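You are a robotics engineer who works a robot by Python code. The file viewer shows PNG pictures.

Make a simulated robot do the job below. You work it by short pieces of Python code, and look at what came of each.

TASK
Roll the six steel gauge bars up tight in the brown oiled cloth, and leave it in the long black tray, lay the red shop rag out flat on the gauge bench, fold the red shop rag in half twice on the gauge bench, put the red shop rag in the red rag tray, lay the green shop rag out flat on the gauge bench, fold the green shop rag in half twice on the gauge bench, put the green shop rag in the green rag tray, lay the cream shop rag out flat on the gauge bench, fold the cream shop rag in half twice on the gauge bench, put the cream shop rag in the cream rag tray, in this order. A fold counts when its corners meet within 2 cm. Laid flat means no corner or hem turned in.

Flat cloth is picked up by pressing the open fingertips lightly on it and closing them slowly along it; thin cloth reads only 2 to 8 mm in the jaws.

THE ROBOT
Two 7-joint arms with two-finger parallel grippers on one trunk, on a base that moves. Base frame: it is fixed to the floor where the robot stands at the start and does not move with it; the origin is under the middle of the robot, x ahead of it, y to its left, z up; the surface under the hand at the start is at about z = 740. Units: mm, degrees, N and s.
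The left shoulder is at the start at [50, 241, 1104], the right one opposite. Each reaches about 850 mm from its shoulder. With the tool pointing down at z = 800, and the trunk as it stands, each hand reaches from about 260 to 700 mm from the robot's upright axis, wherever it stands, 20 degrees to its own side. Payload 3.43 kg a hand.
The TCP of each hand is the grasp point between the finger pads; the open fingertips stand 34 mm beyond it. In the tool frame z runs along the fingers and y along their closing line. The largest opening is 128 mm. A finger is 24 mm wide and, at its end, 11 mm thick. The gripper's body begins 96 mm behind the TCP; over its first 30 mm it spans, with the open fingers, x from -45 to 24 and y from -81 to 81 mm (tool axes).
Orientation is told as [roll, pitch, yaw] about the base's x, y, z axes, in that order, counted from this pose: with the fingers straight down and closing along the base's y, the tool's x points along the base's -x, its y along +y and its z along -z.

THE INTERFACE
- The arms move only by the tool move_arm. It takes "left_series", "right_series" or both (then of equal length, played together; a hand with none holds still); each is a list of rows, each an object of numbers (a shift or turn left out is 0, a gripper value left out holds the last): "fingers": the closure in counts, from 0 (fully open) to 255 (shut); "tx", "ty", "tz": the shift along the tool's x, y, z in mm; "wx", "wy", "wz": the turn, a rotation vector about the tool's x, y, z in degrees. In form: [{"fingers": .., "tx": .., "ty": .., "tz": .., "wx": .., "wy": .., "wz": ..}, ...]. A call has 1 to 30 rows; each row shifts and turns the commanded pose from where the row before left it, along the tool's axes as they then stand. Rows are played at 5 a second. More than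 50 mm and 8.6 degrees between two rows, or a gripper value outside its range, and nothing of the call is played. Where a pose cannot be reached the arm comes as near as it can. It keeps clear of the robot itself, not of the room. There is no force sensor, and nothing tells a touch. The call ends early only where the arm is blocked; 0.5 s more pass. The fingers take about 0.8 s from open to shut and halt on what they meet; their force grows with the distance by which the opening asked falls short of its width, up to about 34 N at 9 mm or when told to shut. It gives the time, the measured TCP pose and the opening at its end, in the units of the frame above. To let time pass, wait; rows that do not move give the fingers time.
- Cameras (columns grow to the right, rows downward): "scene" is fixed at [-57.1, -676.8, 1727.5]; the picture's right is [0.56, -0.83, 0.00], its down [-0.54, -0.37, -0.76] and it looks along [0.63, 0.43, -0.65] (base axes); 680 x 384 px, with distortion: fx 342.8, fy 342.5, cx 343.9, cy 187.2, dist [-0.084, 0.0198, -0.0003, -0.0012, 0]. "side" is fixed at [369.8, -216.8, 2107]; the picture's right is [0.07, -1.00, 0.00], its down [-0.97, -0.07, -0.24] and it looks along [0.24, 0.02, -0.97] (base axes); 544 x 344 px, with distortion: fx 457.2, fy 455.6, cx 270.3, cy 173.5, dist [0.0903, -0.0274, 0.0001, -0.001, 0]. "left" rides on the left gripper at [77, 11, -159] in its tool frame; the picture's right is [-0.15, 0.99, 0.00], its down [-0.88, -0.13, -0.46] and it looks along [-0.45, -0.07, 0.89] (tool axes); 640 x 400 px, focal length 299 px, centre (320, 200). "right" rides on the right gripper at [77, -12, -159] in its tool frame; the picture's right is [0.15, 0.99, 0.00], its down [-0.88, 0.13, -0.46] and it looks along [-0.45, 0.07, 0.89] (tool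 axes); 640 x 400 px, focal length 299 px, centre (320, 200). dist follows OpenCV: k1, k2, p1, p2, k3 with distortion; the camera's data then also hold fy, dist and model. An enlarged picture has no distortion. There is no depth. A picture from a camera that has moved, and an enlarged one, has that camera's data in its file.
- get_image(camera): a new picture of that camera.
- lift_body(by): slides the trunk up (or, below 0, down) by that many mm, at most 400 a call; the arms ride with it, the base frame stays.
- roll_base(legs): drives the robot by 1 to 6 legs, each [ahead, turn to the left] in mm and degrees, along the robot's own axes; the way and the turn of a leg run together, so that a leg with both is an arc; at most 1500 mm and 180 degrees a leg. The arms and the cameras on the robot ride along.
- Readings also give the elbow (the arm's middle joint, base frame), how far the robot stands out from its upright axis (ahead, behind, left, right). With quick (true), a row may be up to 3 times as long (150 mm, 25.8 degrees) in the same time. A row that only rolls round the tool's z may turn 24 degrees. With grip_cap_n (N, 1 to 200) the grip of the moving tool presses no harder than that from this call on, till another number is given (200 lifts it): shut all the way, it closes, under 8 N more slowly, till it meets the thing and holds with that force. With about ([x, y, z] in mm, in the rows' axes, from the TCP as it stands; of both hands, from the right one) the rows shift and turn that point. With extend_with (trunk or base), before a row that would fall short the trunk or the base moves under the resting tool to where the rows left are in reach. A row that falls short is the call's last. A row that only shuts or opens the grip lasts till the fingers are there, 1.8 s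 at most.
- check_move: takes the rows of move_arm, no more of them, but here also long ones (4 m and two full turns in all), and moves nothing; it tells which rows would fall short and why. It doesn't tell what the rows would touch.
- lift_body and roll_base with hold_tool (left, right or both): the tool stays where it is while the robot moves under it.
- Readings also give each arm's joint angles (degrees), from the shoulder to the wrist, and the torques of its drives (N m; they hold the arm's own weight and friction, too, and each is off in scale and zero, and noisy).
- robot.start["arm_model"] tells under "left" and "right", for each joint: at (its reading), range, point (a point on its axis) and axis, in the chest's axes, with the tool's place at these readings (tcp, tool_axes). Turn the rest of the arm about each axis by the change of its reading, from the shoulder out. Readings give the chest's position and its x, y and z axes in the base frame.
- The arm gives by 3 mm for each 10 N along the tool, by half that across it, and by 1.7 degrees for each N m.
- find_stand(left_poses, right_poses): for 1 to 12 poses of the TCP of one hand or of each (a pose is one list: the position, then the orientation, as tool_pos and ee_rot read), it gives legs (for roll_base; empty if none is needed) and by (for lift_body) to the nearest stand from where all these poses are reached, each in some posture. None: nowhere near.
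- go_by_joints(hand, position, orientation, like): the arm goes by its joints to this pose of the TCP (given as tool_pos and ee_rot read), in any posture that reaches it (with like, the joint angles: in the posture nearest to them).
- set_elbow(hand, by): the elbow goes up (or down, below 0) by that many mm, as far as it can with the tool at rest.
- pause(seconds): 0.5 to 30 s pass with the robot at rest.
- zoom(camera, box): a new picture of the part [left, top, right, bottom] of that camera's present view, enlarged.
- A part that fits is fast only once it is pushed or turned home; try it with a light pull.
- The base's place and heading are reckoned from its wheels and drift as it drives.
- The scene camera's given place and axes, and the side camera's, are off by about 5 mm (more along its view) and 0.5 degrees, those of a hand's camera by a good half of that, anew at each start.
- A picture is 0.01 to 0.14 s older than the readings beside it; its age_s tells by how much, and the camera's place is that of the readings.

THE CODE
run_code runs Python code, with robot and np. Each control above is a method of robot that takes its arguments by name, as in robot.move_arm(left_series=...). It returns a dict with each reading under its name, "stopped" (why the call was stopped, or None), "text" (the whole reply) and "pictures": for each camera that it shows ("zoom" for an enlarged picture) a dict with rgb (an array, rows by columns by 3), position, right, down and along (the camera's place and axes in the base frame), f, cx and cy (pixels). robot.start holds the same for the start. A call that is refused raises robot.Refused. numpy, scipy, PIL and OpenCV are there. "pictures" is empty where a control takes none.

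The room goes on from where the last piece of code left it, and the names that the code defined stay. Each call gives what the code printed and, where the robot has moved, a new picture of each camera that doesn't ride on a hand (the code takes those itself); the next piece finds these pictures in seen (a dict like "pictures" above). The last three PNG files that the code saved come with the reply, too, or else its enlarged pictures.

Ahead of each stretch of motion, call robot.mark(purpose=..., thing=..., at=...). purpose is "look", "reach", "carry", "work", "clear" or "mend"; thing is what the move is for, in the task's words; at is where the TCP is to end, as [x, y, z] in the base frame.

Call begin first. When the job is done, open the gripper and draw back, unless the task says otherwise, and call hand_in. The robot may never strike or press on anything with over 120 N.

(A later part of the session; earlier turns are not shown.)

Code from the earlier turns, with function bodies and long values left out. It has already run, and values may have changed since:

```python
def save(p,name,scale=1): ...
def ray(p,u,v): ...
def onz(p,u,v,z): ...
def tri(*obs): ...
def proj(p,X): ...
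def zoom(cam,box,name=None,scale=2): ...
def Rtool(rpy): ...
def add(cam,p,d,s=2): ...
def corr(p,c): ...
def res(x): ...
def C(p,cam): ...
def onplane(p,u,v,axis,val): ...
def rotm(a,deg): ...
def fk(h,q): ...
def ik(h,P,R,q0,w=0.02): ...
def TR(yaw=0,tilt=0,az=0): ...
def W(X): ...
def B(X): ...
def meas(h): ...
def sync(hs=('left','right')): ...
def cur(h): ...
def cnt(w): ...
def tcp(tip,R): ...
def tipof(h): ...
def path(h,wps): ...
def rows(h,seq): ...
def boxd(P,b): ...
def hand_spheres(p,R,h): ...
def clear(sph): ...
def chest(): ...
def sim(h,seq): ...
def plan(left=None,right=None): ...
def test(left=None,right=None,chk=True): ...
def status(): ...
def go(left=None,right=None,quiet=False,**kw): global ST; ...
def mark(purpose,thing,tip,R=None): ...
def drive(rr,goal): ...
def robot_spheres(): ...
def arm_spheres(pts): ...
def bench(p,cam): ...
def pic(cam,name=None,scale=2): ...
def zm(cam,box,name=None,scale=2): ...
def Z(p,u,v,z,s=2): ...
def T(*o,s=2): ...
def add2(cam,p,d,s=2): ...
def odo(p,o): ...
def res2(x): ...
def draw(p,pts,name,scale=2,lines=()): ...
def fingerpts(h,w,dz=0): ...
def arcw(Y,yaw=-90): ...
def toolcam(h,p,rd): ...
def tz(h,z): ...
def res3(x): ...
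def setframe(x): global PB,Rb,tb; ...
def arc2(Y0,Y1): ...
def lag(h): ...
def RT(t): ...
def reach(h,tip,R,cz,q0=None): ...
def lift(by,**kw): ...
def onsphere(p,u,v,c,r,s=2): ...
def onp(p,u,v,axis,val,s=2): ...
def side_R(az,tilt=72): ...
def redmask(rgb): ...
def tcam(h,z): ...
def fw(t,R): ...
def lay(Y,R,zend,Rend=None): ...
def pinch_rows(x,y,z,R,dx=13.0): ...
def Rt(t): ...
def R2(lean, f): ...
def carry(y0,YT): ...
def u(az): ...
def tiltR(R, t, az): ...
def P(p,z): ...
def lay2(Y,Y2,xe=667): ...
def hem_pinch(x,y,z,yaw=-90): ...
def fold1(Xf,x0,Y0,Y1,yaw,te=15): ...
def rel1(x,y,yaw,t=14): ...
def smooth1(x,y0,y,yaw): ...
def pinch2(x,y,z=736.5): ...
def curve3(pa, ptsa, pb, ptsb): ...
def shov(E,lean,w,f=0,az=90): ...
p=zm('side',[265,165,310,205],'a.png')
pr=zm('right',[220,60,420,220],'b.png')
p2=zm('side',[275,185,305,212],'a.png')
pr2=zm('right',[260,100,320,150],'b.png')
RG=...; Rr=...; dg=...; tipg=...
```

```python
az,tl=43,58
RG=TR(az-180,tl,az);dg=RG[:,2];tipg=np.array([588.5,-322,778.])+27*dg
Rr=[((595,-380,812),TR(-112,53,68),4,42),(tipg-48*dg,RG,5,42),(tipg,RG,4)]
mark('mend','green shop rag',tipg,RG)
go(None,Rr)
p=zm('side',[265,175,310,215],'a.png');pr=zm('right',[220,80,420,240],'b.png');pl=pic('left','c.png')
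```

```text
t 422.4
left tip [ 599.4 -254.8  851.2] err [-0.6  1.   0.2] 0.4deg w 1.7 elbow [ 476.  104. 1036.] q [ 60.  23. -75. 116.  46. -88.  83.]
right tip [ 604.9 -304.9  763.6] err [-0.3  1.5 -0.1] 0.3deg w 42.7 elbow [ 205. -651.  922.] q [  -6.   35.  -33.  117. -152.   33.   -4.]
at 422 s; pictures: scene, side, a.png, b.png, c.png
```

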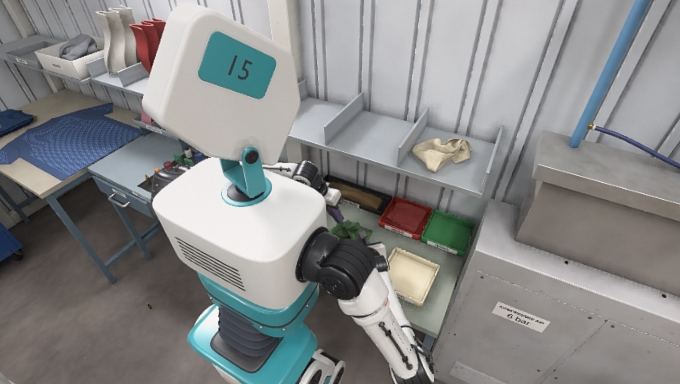

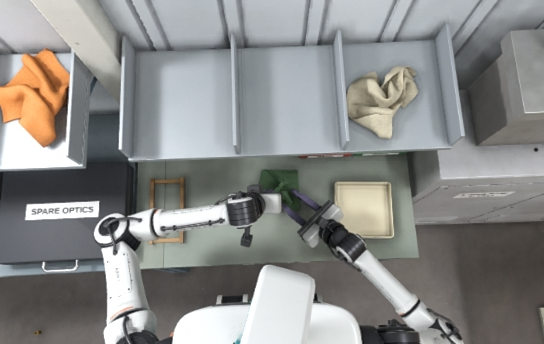

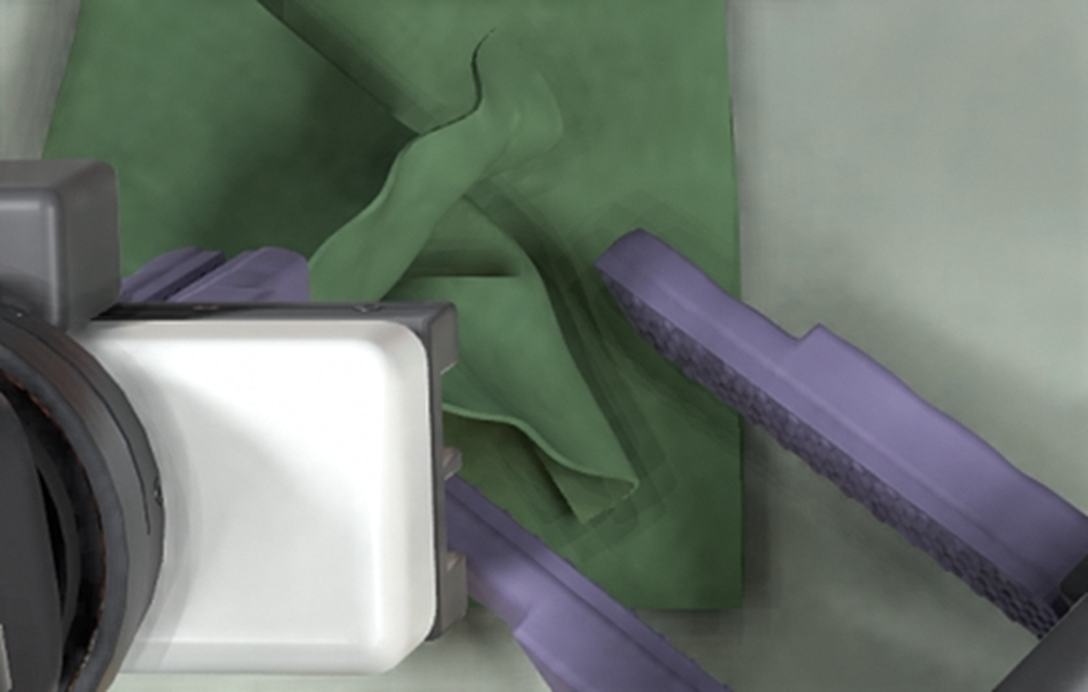

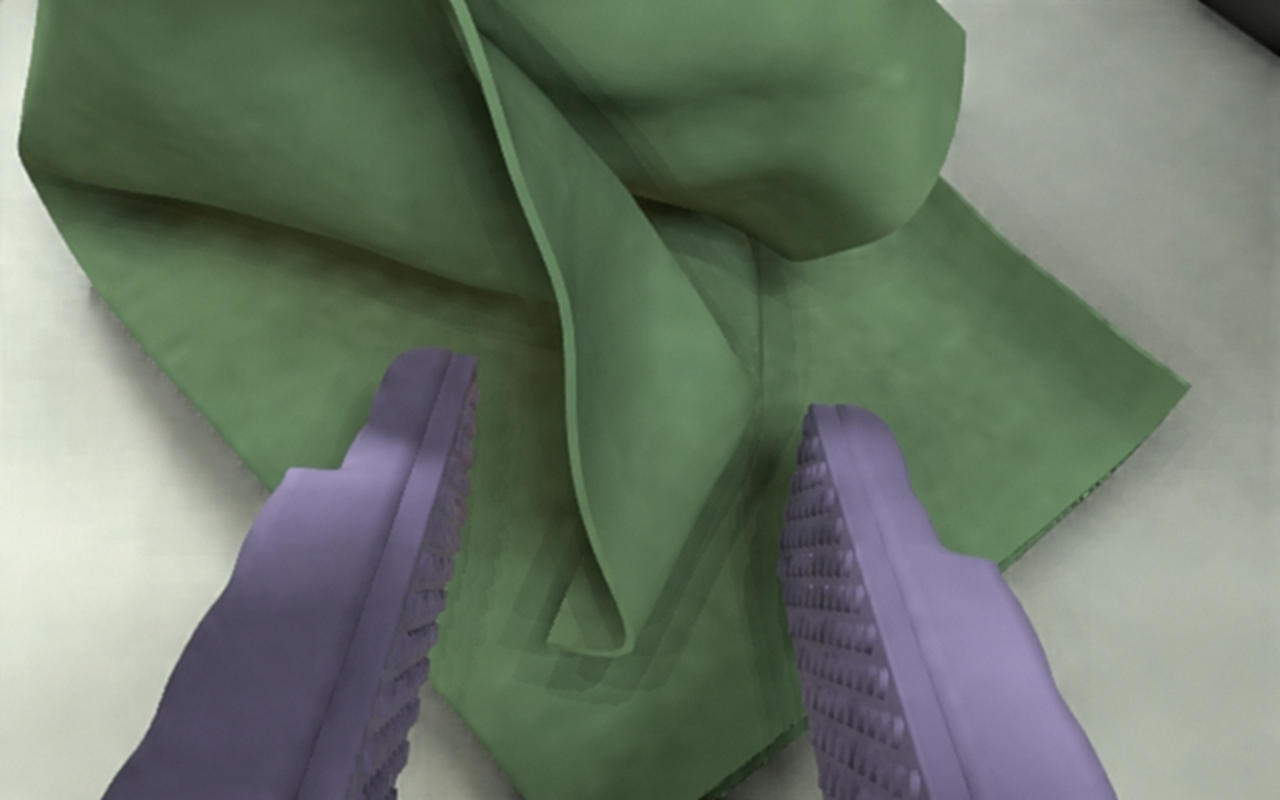

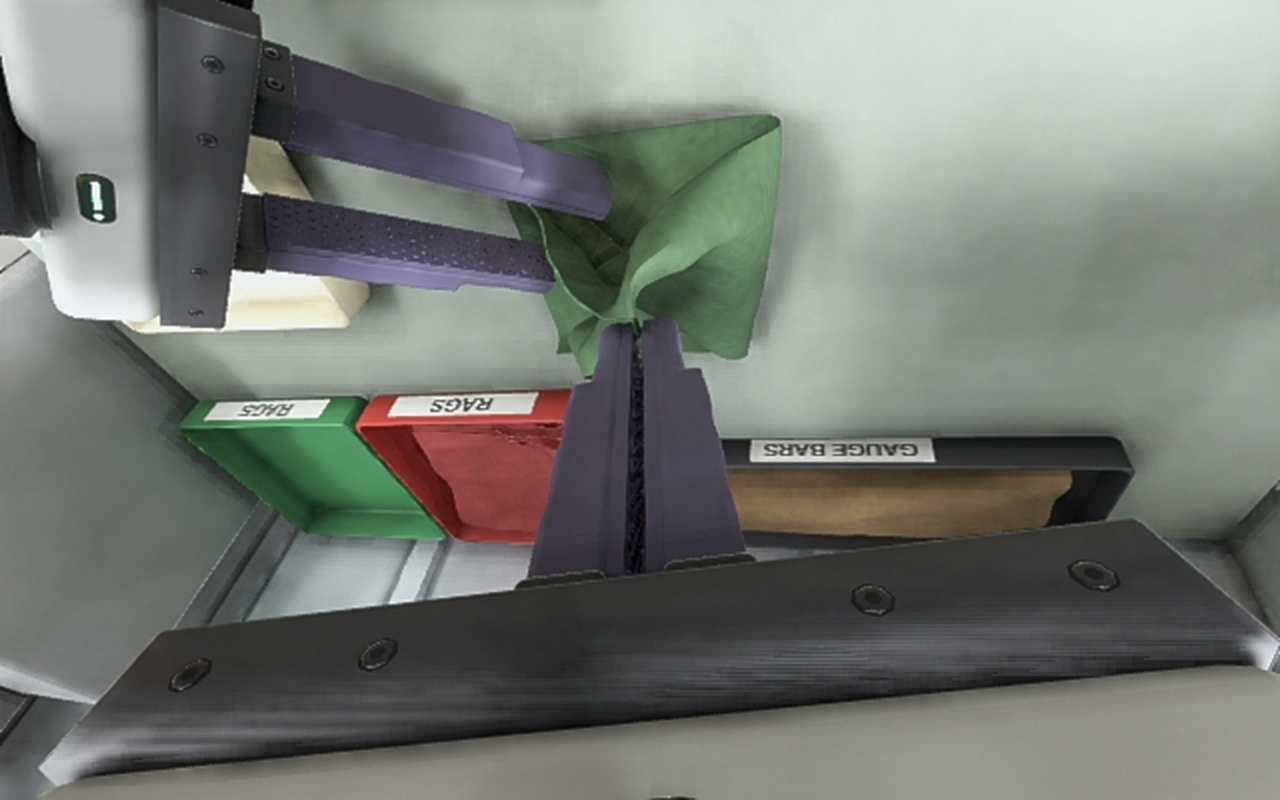

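```python
tipg2=tipg+np.array([2,-3,-1.5])
go([(None,None,5),((598,-247,871),R2(14,20),5)],[(tipg2,RG,4,[30,18,9,5]),(None,None,6)])
p=zm('side',[265,175,310,215],'a.png');pr=zm('right',[260,120,380,220],'b.png');pl=zm('left',[240,70,400,200],'c.png')
```

```text
t 425.6
left tip [ 597.2 -248.2  873.1] err [-0.8 -1.4  2.1] 0.4deg w 1.7 elbow [ 481.  108. 1047.] q [ 62.  24. -74. 118.  50. -90.  83.]
right tip [ 608.3 -307.9  763.2] err [1.1 1.5 1. ] 0.3deg w 5.4 elbow [ 208. -657.  924.] q [  -5.   36.  -33.  117. -150.   32.   -4.]
at 426 s; pictures: scene, side, a.png, b.png, c.png
```

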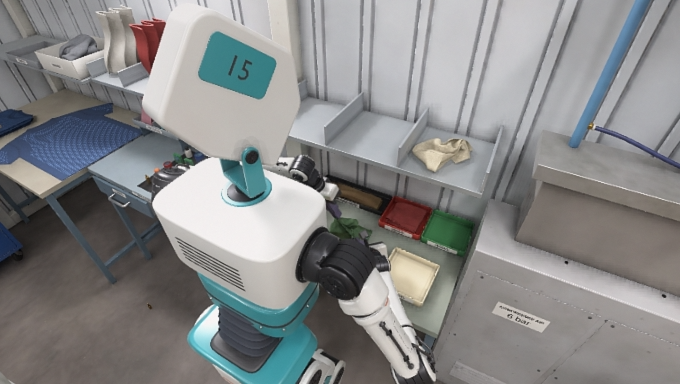

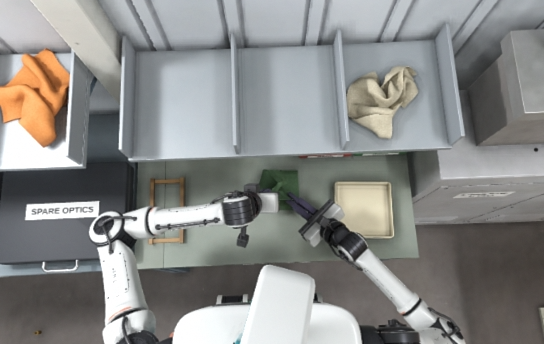

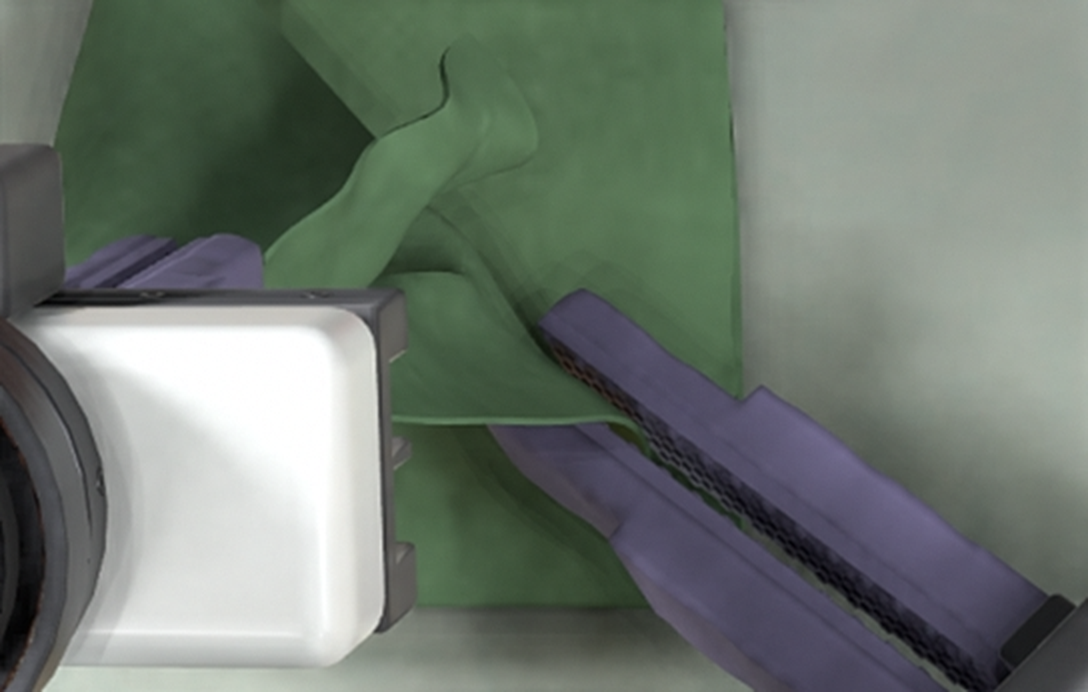

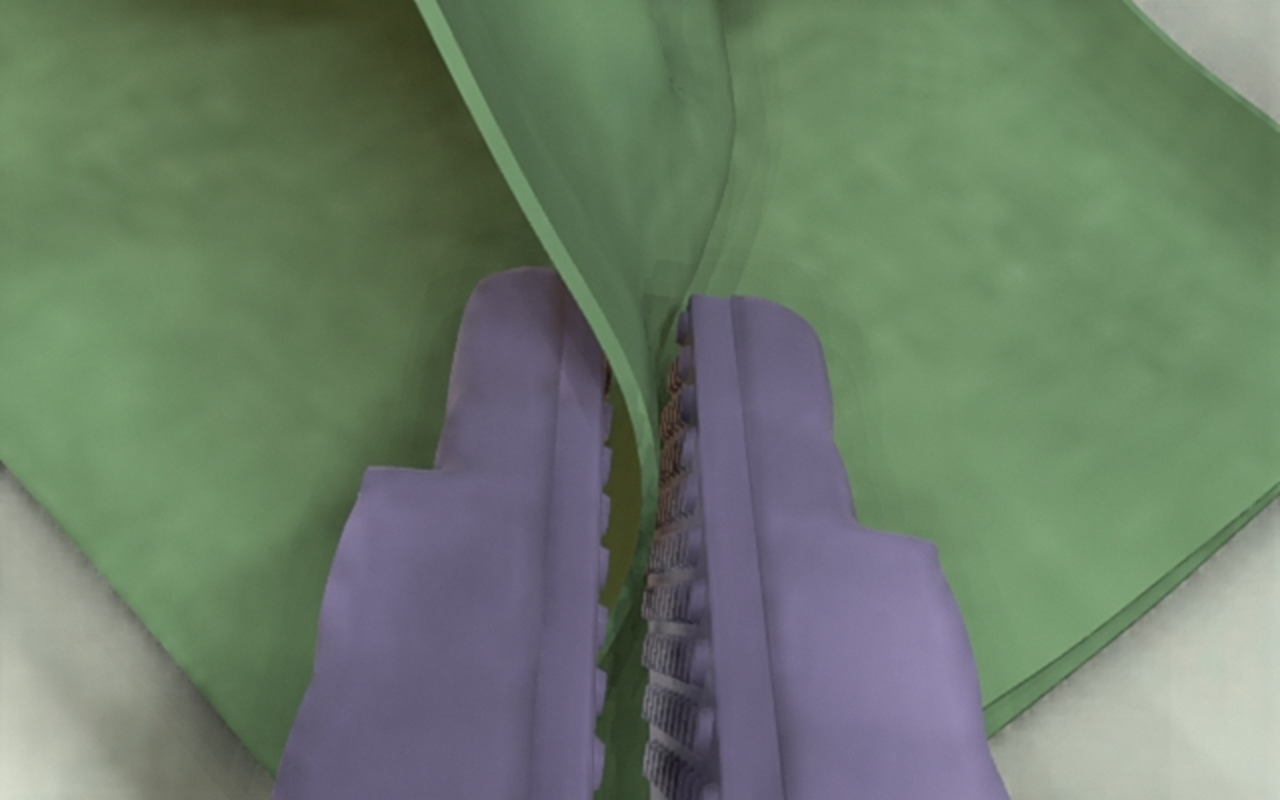

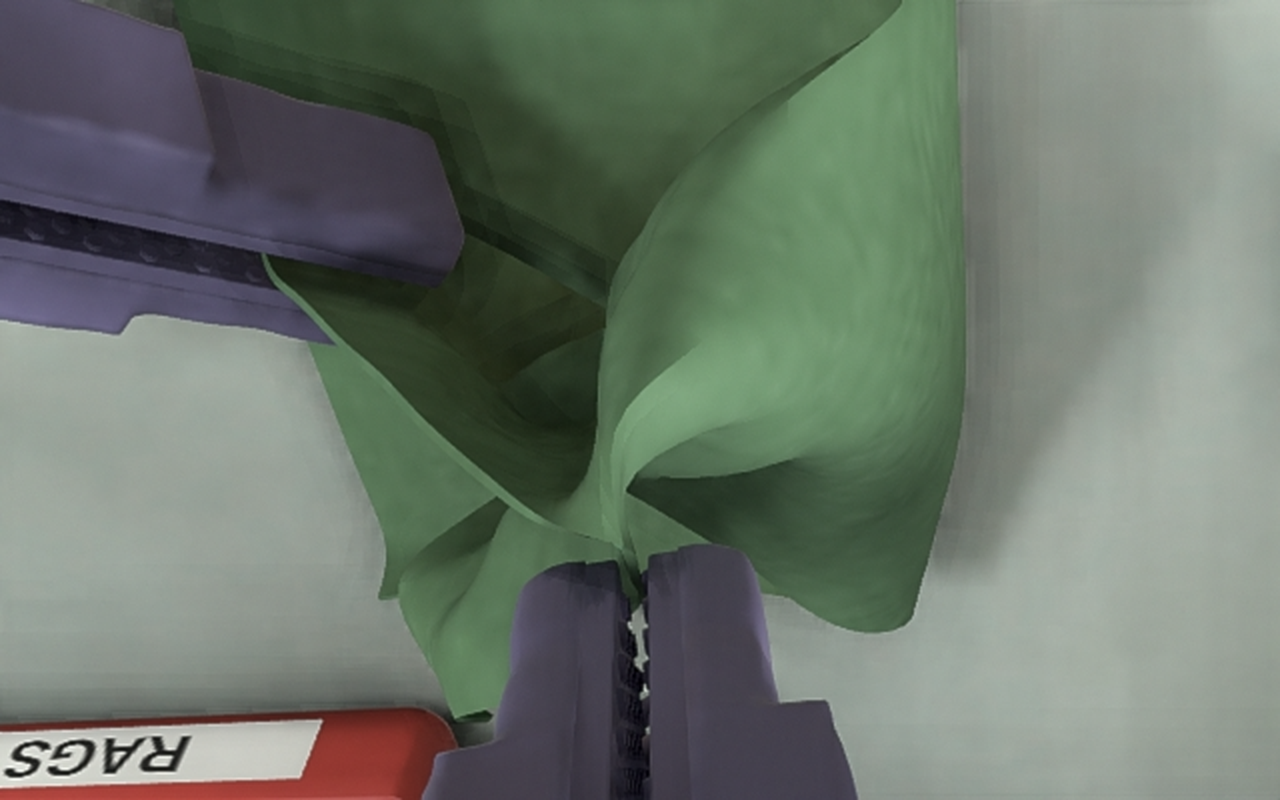

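```python
go([((598,-245,877),R2(14,20),2),(None,None,3)],[(tipg2+[1,0,-1],RG,3),(None,None,2,0)])
p=zm('side',[265,175,310,215],'a.png');pr=zm('right',[260,120,380,220],'b.png');pl=zm('left',[240,70,400,200],'c.png')
```

```text
t 427.3
left tip [ 598.8 -244.9  877.7] err [ 0.8 -0.2  0.7] 0.4deg w 1.7 elbow [ 481.  110. 1052.] q [ 62.  24. -73. 119.  50. -90.  83.]
right tip [ 608.3 -308.4  762.8] err [0.1 1.  1.6] 0.3deg w 2.0 elbow [ 208. -654.  924.] q [  -5.   36.  -33.  116. -150.   32.   -4.]
at 427 s; pictures: scene, side, a.png, b.png, c.png
```

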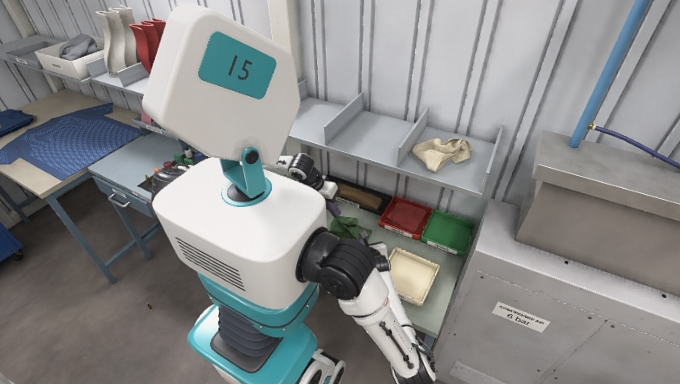

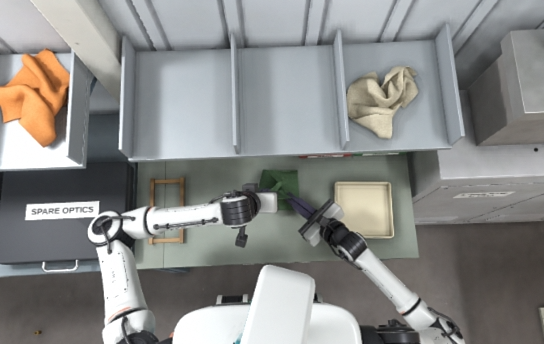

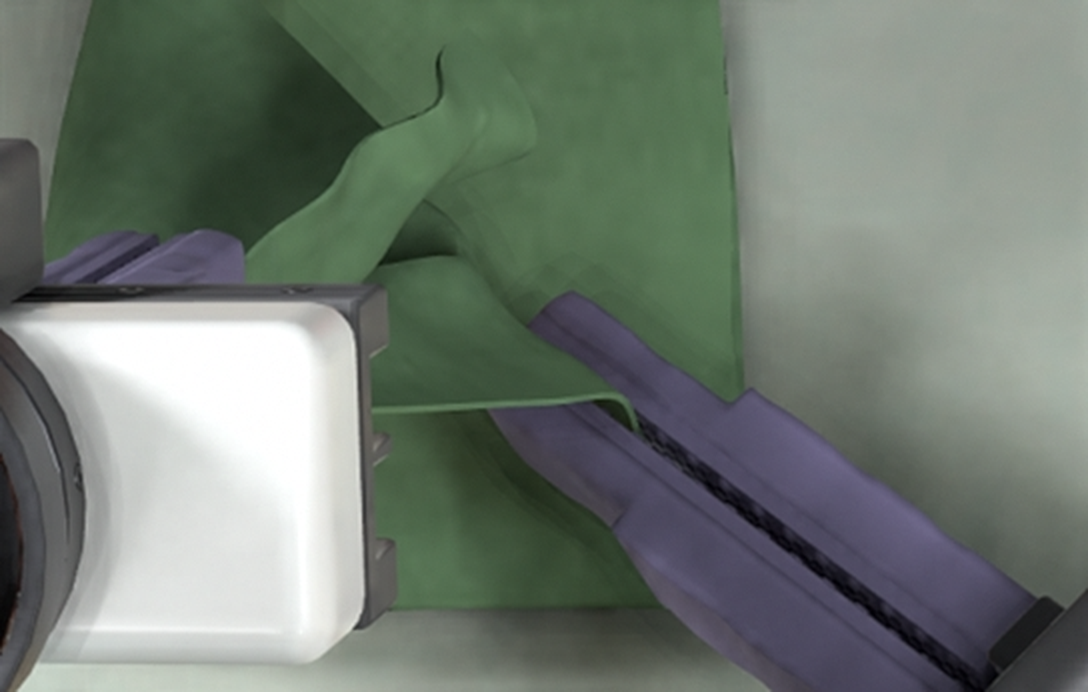

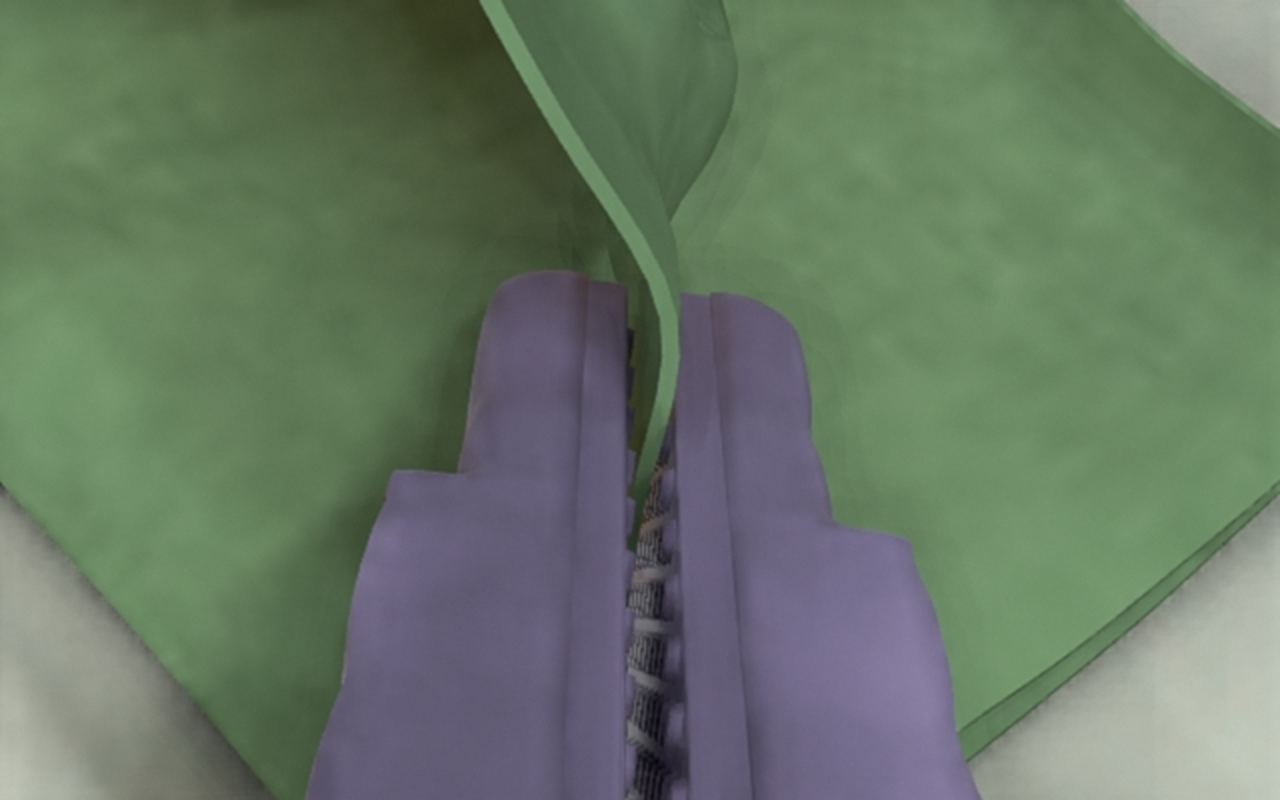

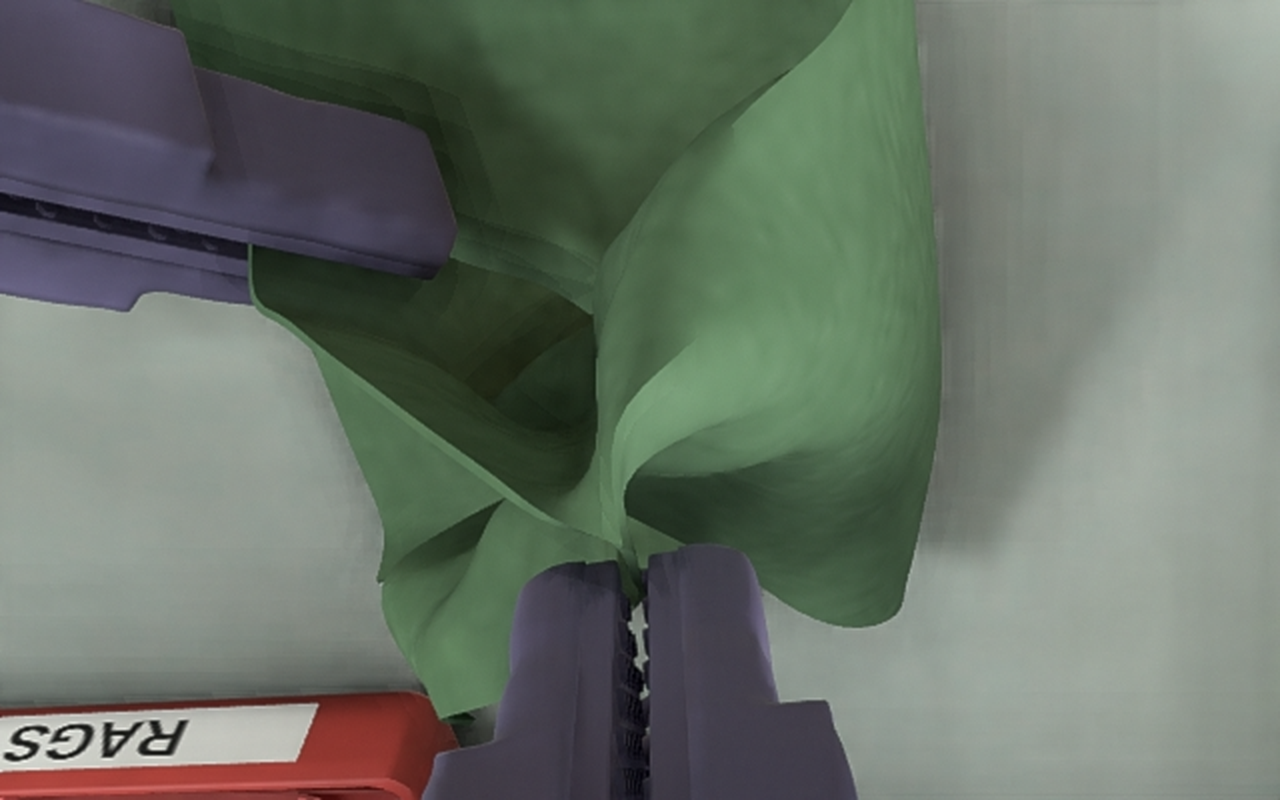

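```python
L=[((597,-260,855),R2(15,19),5),((595,-297,830),R2(17,17),5),((594,-325,798),R2(20,15),5)]
Rr=[((632,-318,784),TR(52-150,54,52),5),((666,-322,790),TR(62-120,50,62),5),((682,-328,778),TR(-18,46,72),5)]
L2=[((593,-340,757),R2(22,15),4)];R2_=[((685,-334,755),TR(-18,46,72),4)]
test(L+L2,Rr+R2_)
```

```text
sim left ik err 0.0 clearance (74, 'shelf', 5, 0) q end [ 51.  14. -80.  98.  42. -70.  78.] j4 98.0 119.0 |j6| 89.0 |j7| 83.0
 sim right ik err 0.0 clearance (19, 'crm', 12, 18) q end [  41.   43.  -62.   86.  -87.   45. -143.] j4 86.0 116.0 |j6| 46.0 |j7| 143.0
  left 19 rows, max step 13.4 mm 0.7 deg
  right 19 rows, max step 8.9 mm 7.5 deg
  hand-hand gap (46, 9)
   every row is in reach
at 427 s; pictures: scene, side
```

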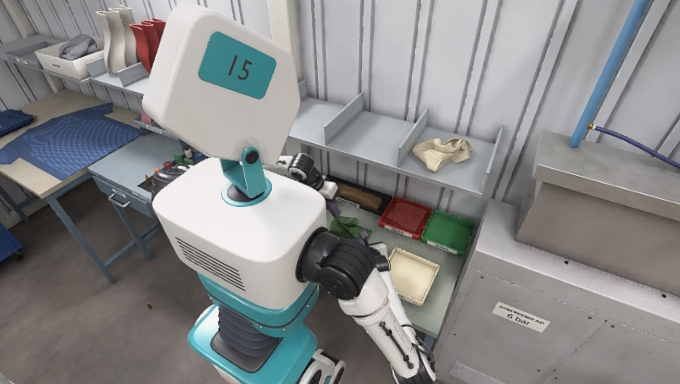

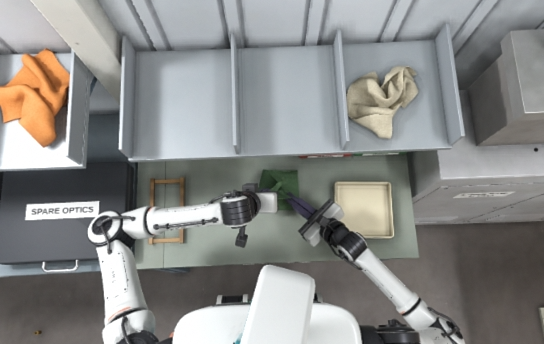

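```python
mark('work','green shop rag',(682,-328,778),TR(-18,46,72))
go(L,Rr)
p=zm('side',[255,160,315,215],'a.png');pr=zm('right',[200,40,440,260],'b.png');sc=zm('scene',[335,210,385,250],'c.png')
```

```text
t 430.8
left tip [ 595.7 -323.8  798.7] err [1.7 1.2 0.7] 0.2deg w 1.7 elbow [ 471.   61. 1007.] q [ 54.  15. -77. 103.  45. -77.  80.]
right tip [ 681.9 -327.1  778.5] err [-0.1  1.   0.5] 0.1deg w 2.0 elbow [ 386. -691. 1026.] q [  46.   45.  -67.   90.  -87.   43. -138.]
at 431 s; pictures: scene, side, a.png, b.png, c.png
```

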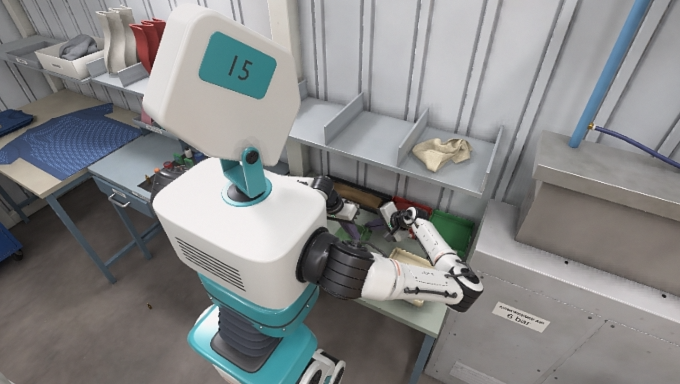

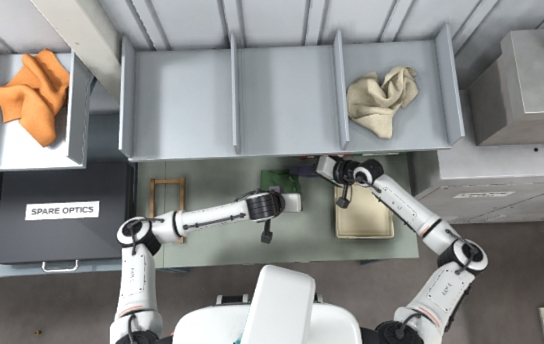

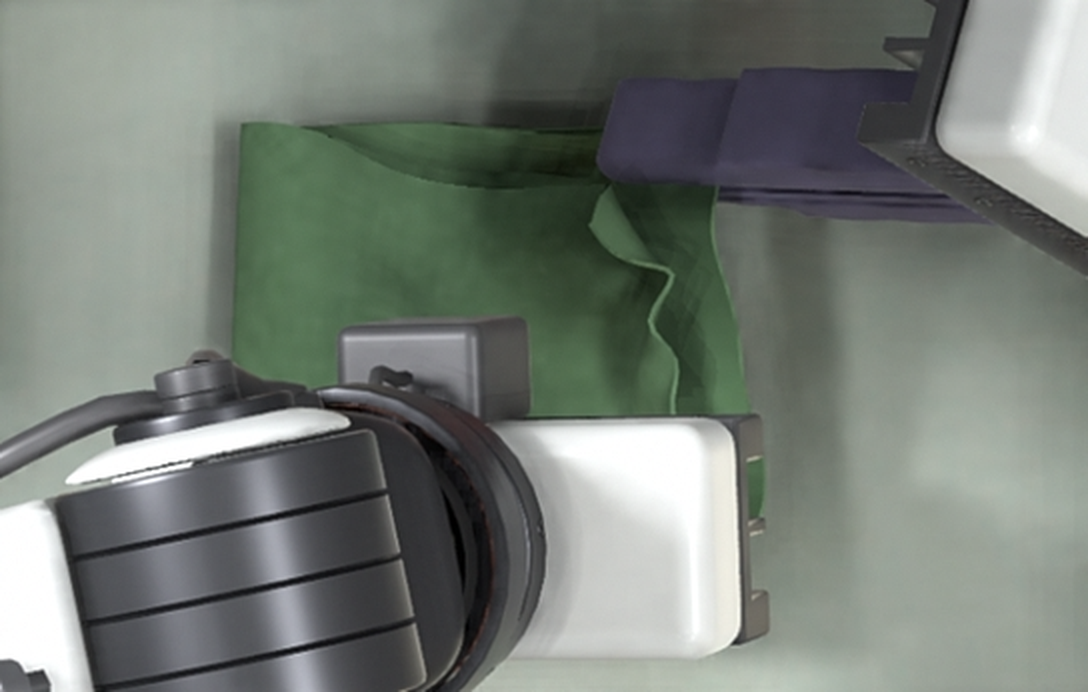

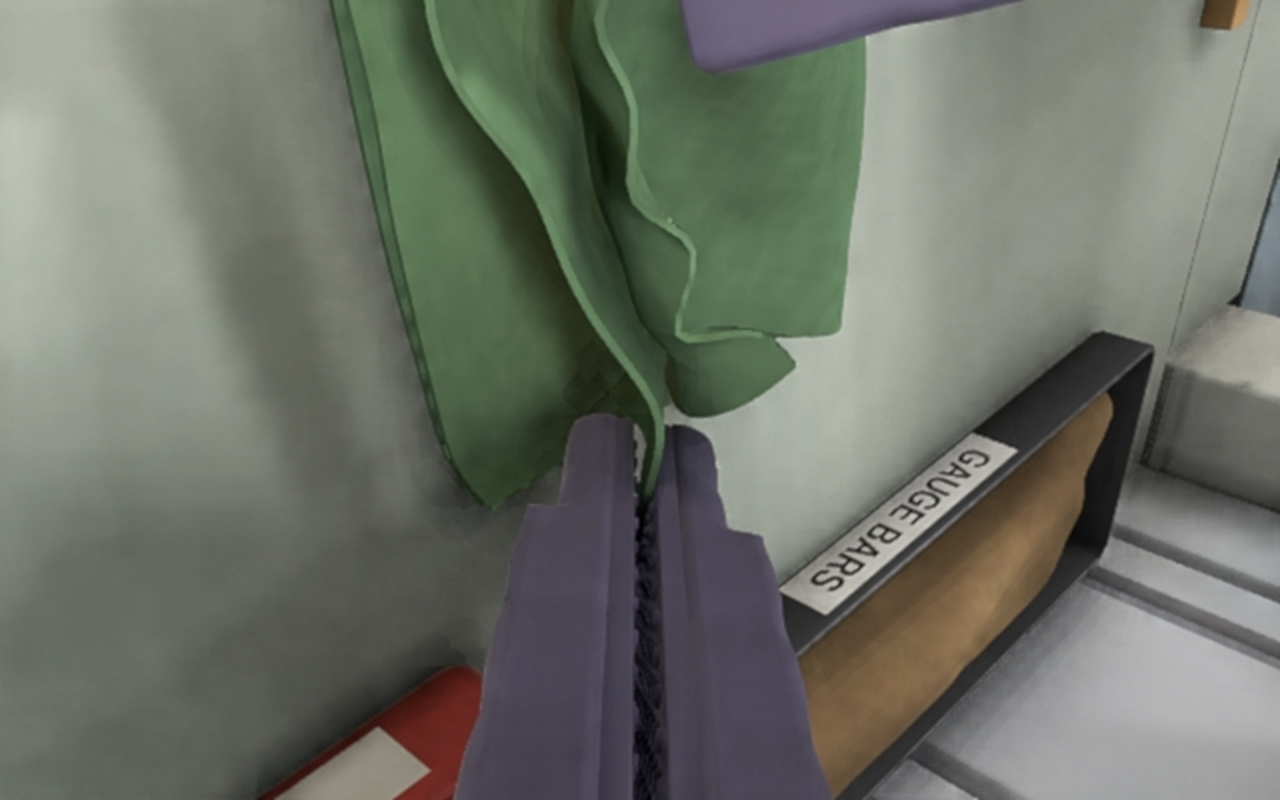

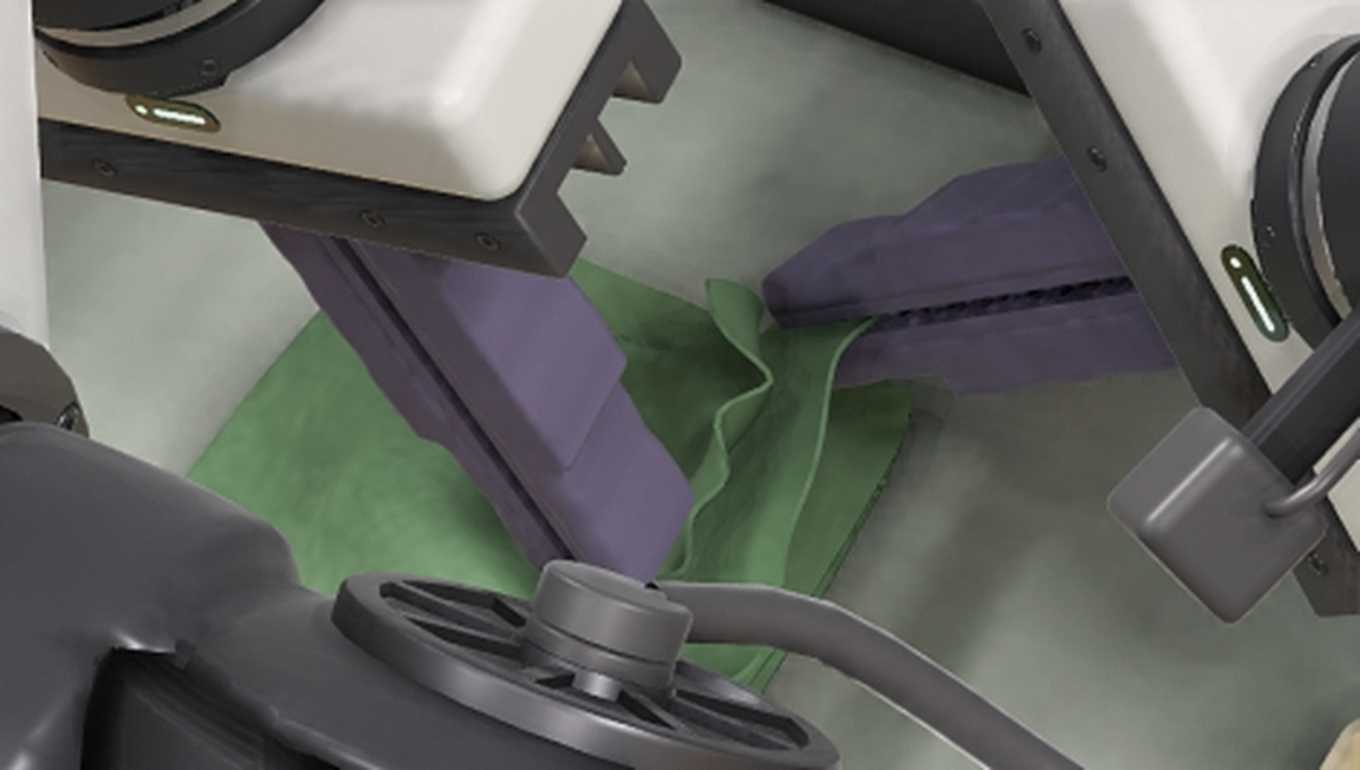

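```python
mark('work','green shop rag',(685,-334,755),TR(-18,46,72))
go(L2,R2_)
p=zm('side',[255,160,315,215],'a.png');pr=zm('right',[200,0,440,240],'b.png');pl=zm('left',[220,80,420,240],'c.png')
```

```text
t 432.0
left tip [ 593.3 -339.1  757.5] err [0.3 0.8 0.5] 0.2deg w 1.7 elbow [457.  53. 991.] q [ 51.  14. -80.  98.  42. -70.  78.]
right tip [ 685.2 -332.5  756.2] err [0.1 1.6 1.2] 0.3deg w 2.0 elbow [ 384. -686. 1015.] q [  44.   44.  -67.   86.  -85.   42. -142.]
at 432 s; pictures: scene, side, a.png, b.png, c.png
```

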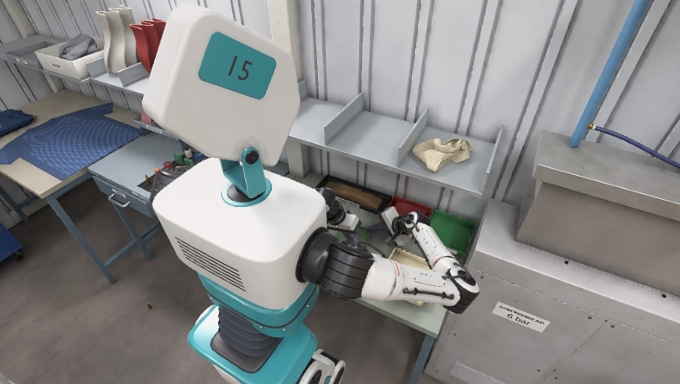

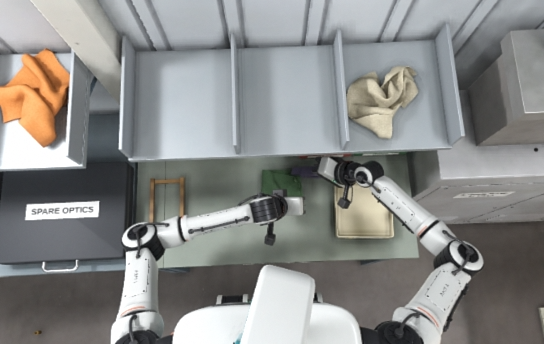

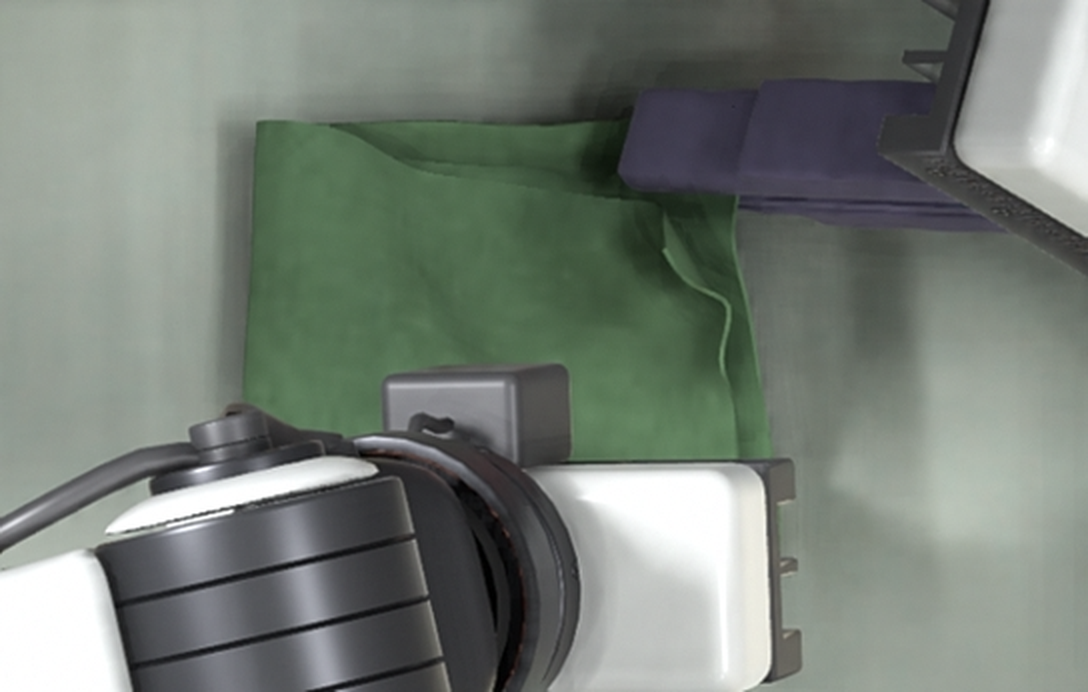

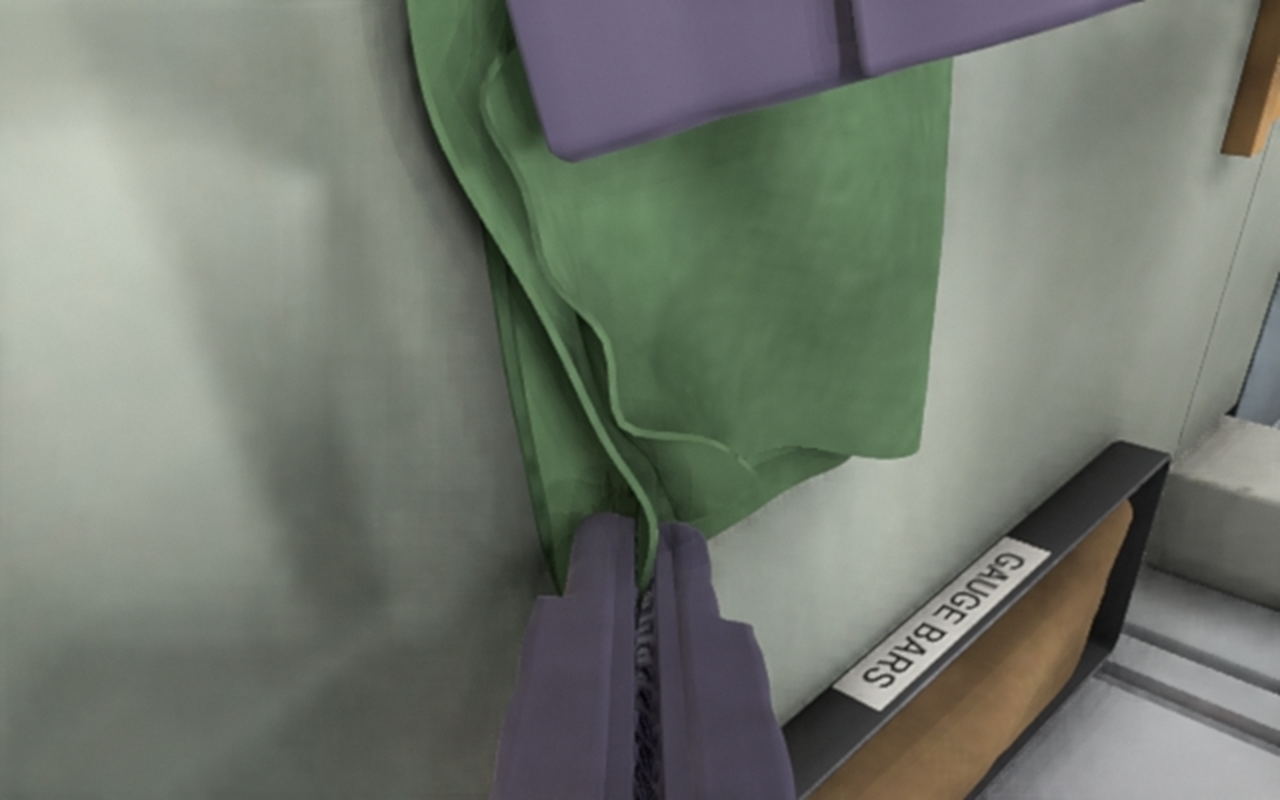

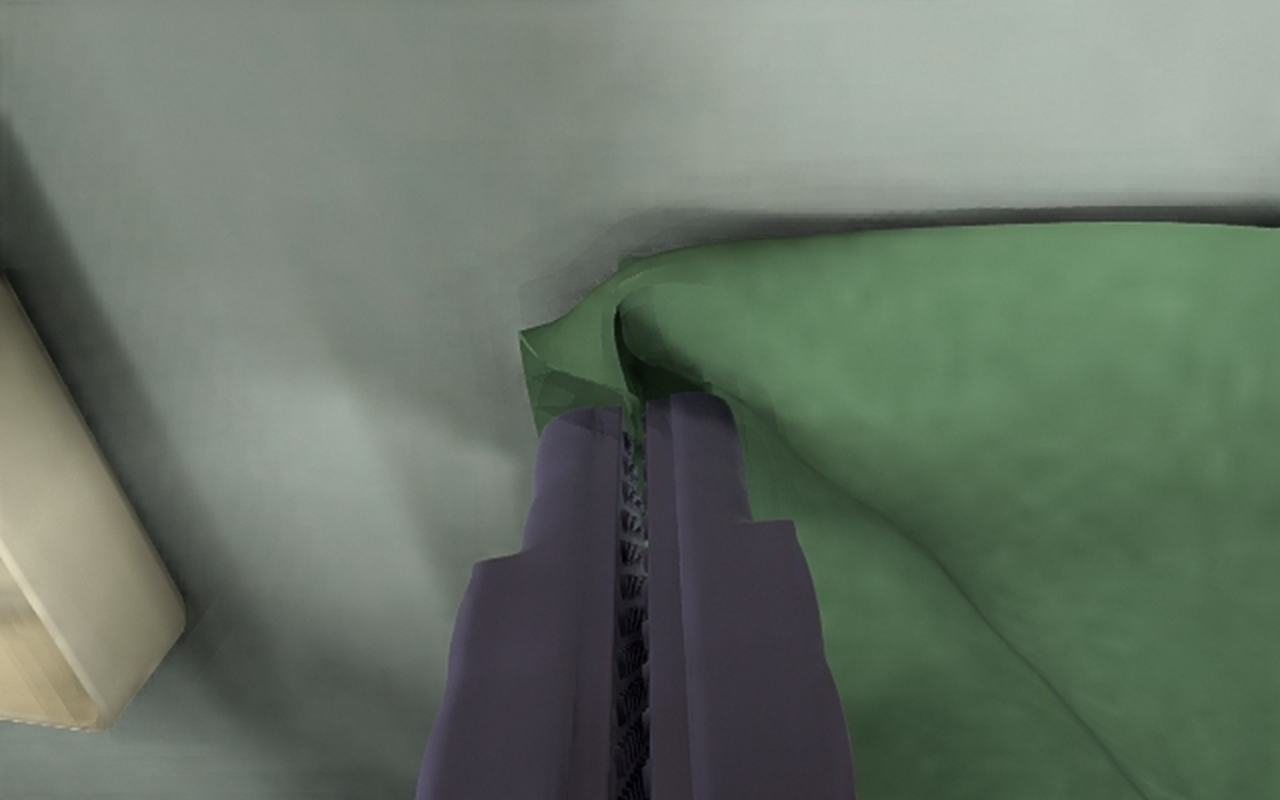

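```python
L=[((588,-330,757),R2(20,15),3),(None,None,1,10),((588,-331,764),R2(20,15),2,16),((592,-315,790),R2(18,15),3)]
RE=TR(-18,46,72);dE=RE[:,2];cE=RE[:,1]*np.sign(RE[2,1]);t0=np.array([685,-334,755.])
Rr=[(None,None,4),(t0+cE*6+[0,0,-1],RE,2,[10,16]),(t0+cE*6+[-5,-24,1],RE,3),(t0+cE*6+[-20,-55,25],TR(-10,42,80),3,40)]
test(L,Rr)
mark('clear','green shop rag',(592,-315,790),R2(18,15))
go(L,Rr)
p=zm('side',[255,160,315,215],'a.png');pr=zm('right',[260,20,500,240],'b.png');pl=zm('left',[220,80,420,260],'c.png')
```

```text
sim left ik err 0.0 clearance (87, 'shelf', 8, 8) q end [ 54.  15. -78. 103.  44. -78.  81.] j4 99.0 103.0 |j6| 78.0 |j7| 81.0
 sim right ik err 0.0 clearance (19, 'crm', 12, 0) q end [  48.   50.  -65.   87.  -79.   55. -152.] j4 86.0 88.0 |j6| 55.0 |j7| 152.0
  left 12 rows, max step 13.1 mm 0.7 deg
  right 12 rows, max step 17.2 mm 3.0 deg
  hand-hand gap (67, 5)
   every row is in reach
t 435.0
left tip [ 592.3 -314.9  790.1] err [ 0.3 -0.2  0.1] 0.4deg w 15.7 elbow [ 470.   61. 1009.] q [ 55.  15. -79. 103.  45. -78.  81.]
right tip [ 666.5 -383.6  786.1] err [0.2 1.3 1.7] 0.4deg w 39.7 elbow [ 380. -707. 1045.] q [  48.   50.  -64.   87.  -79.   55. -152.]
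at 435 s; pictures: scene, side, a.png, b.png, c.png
```

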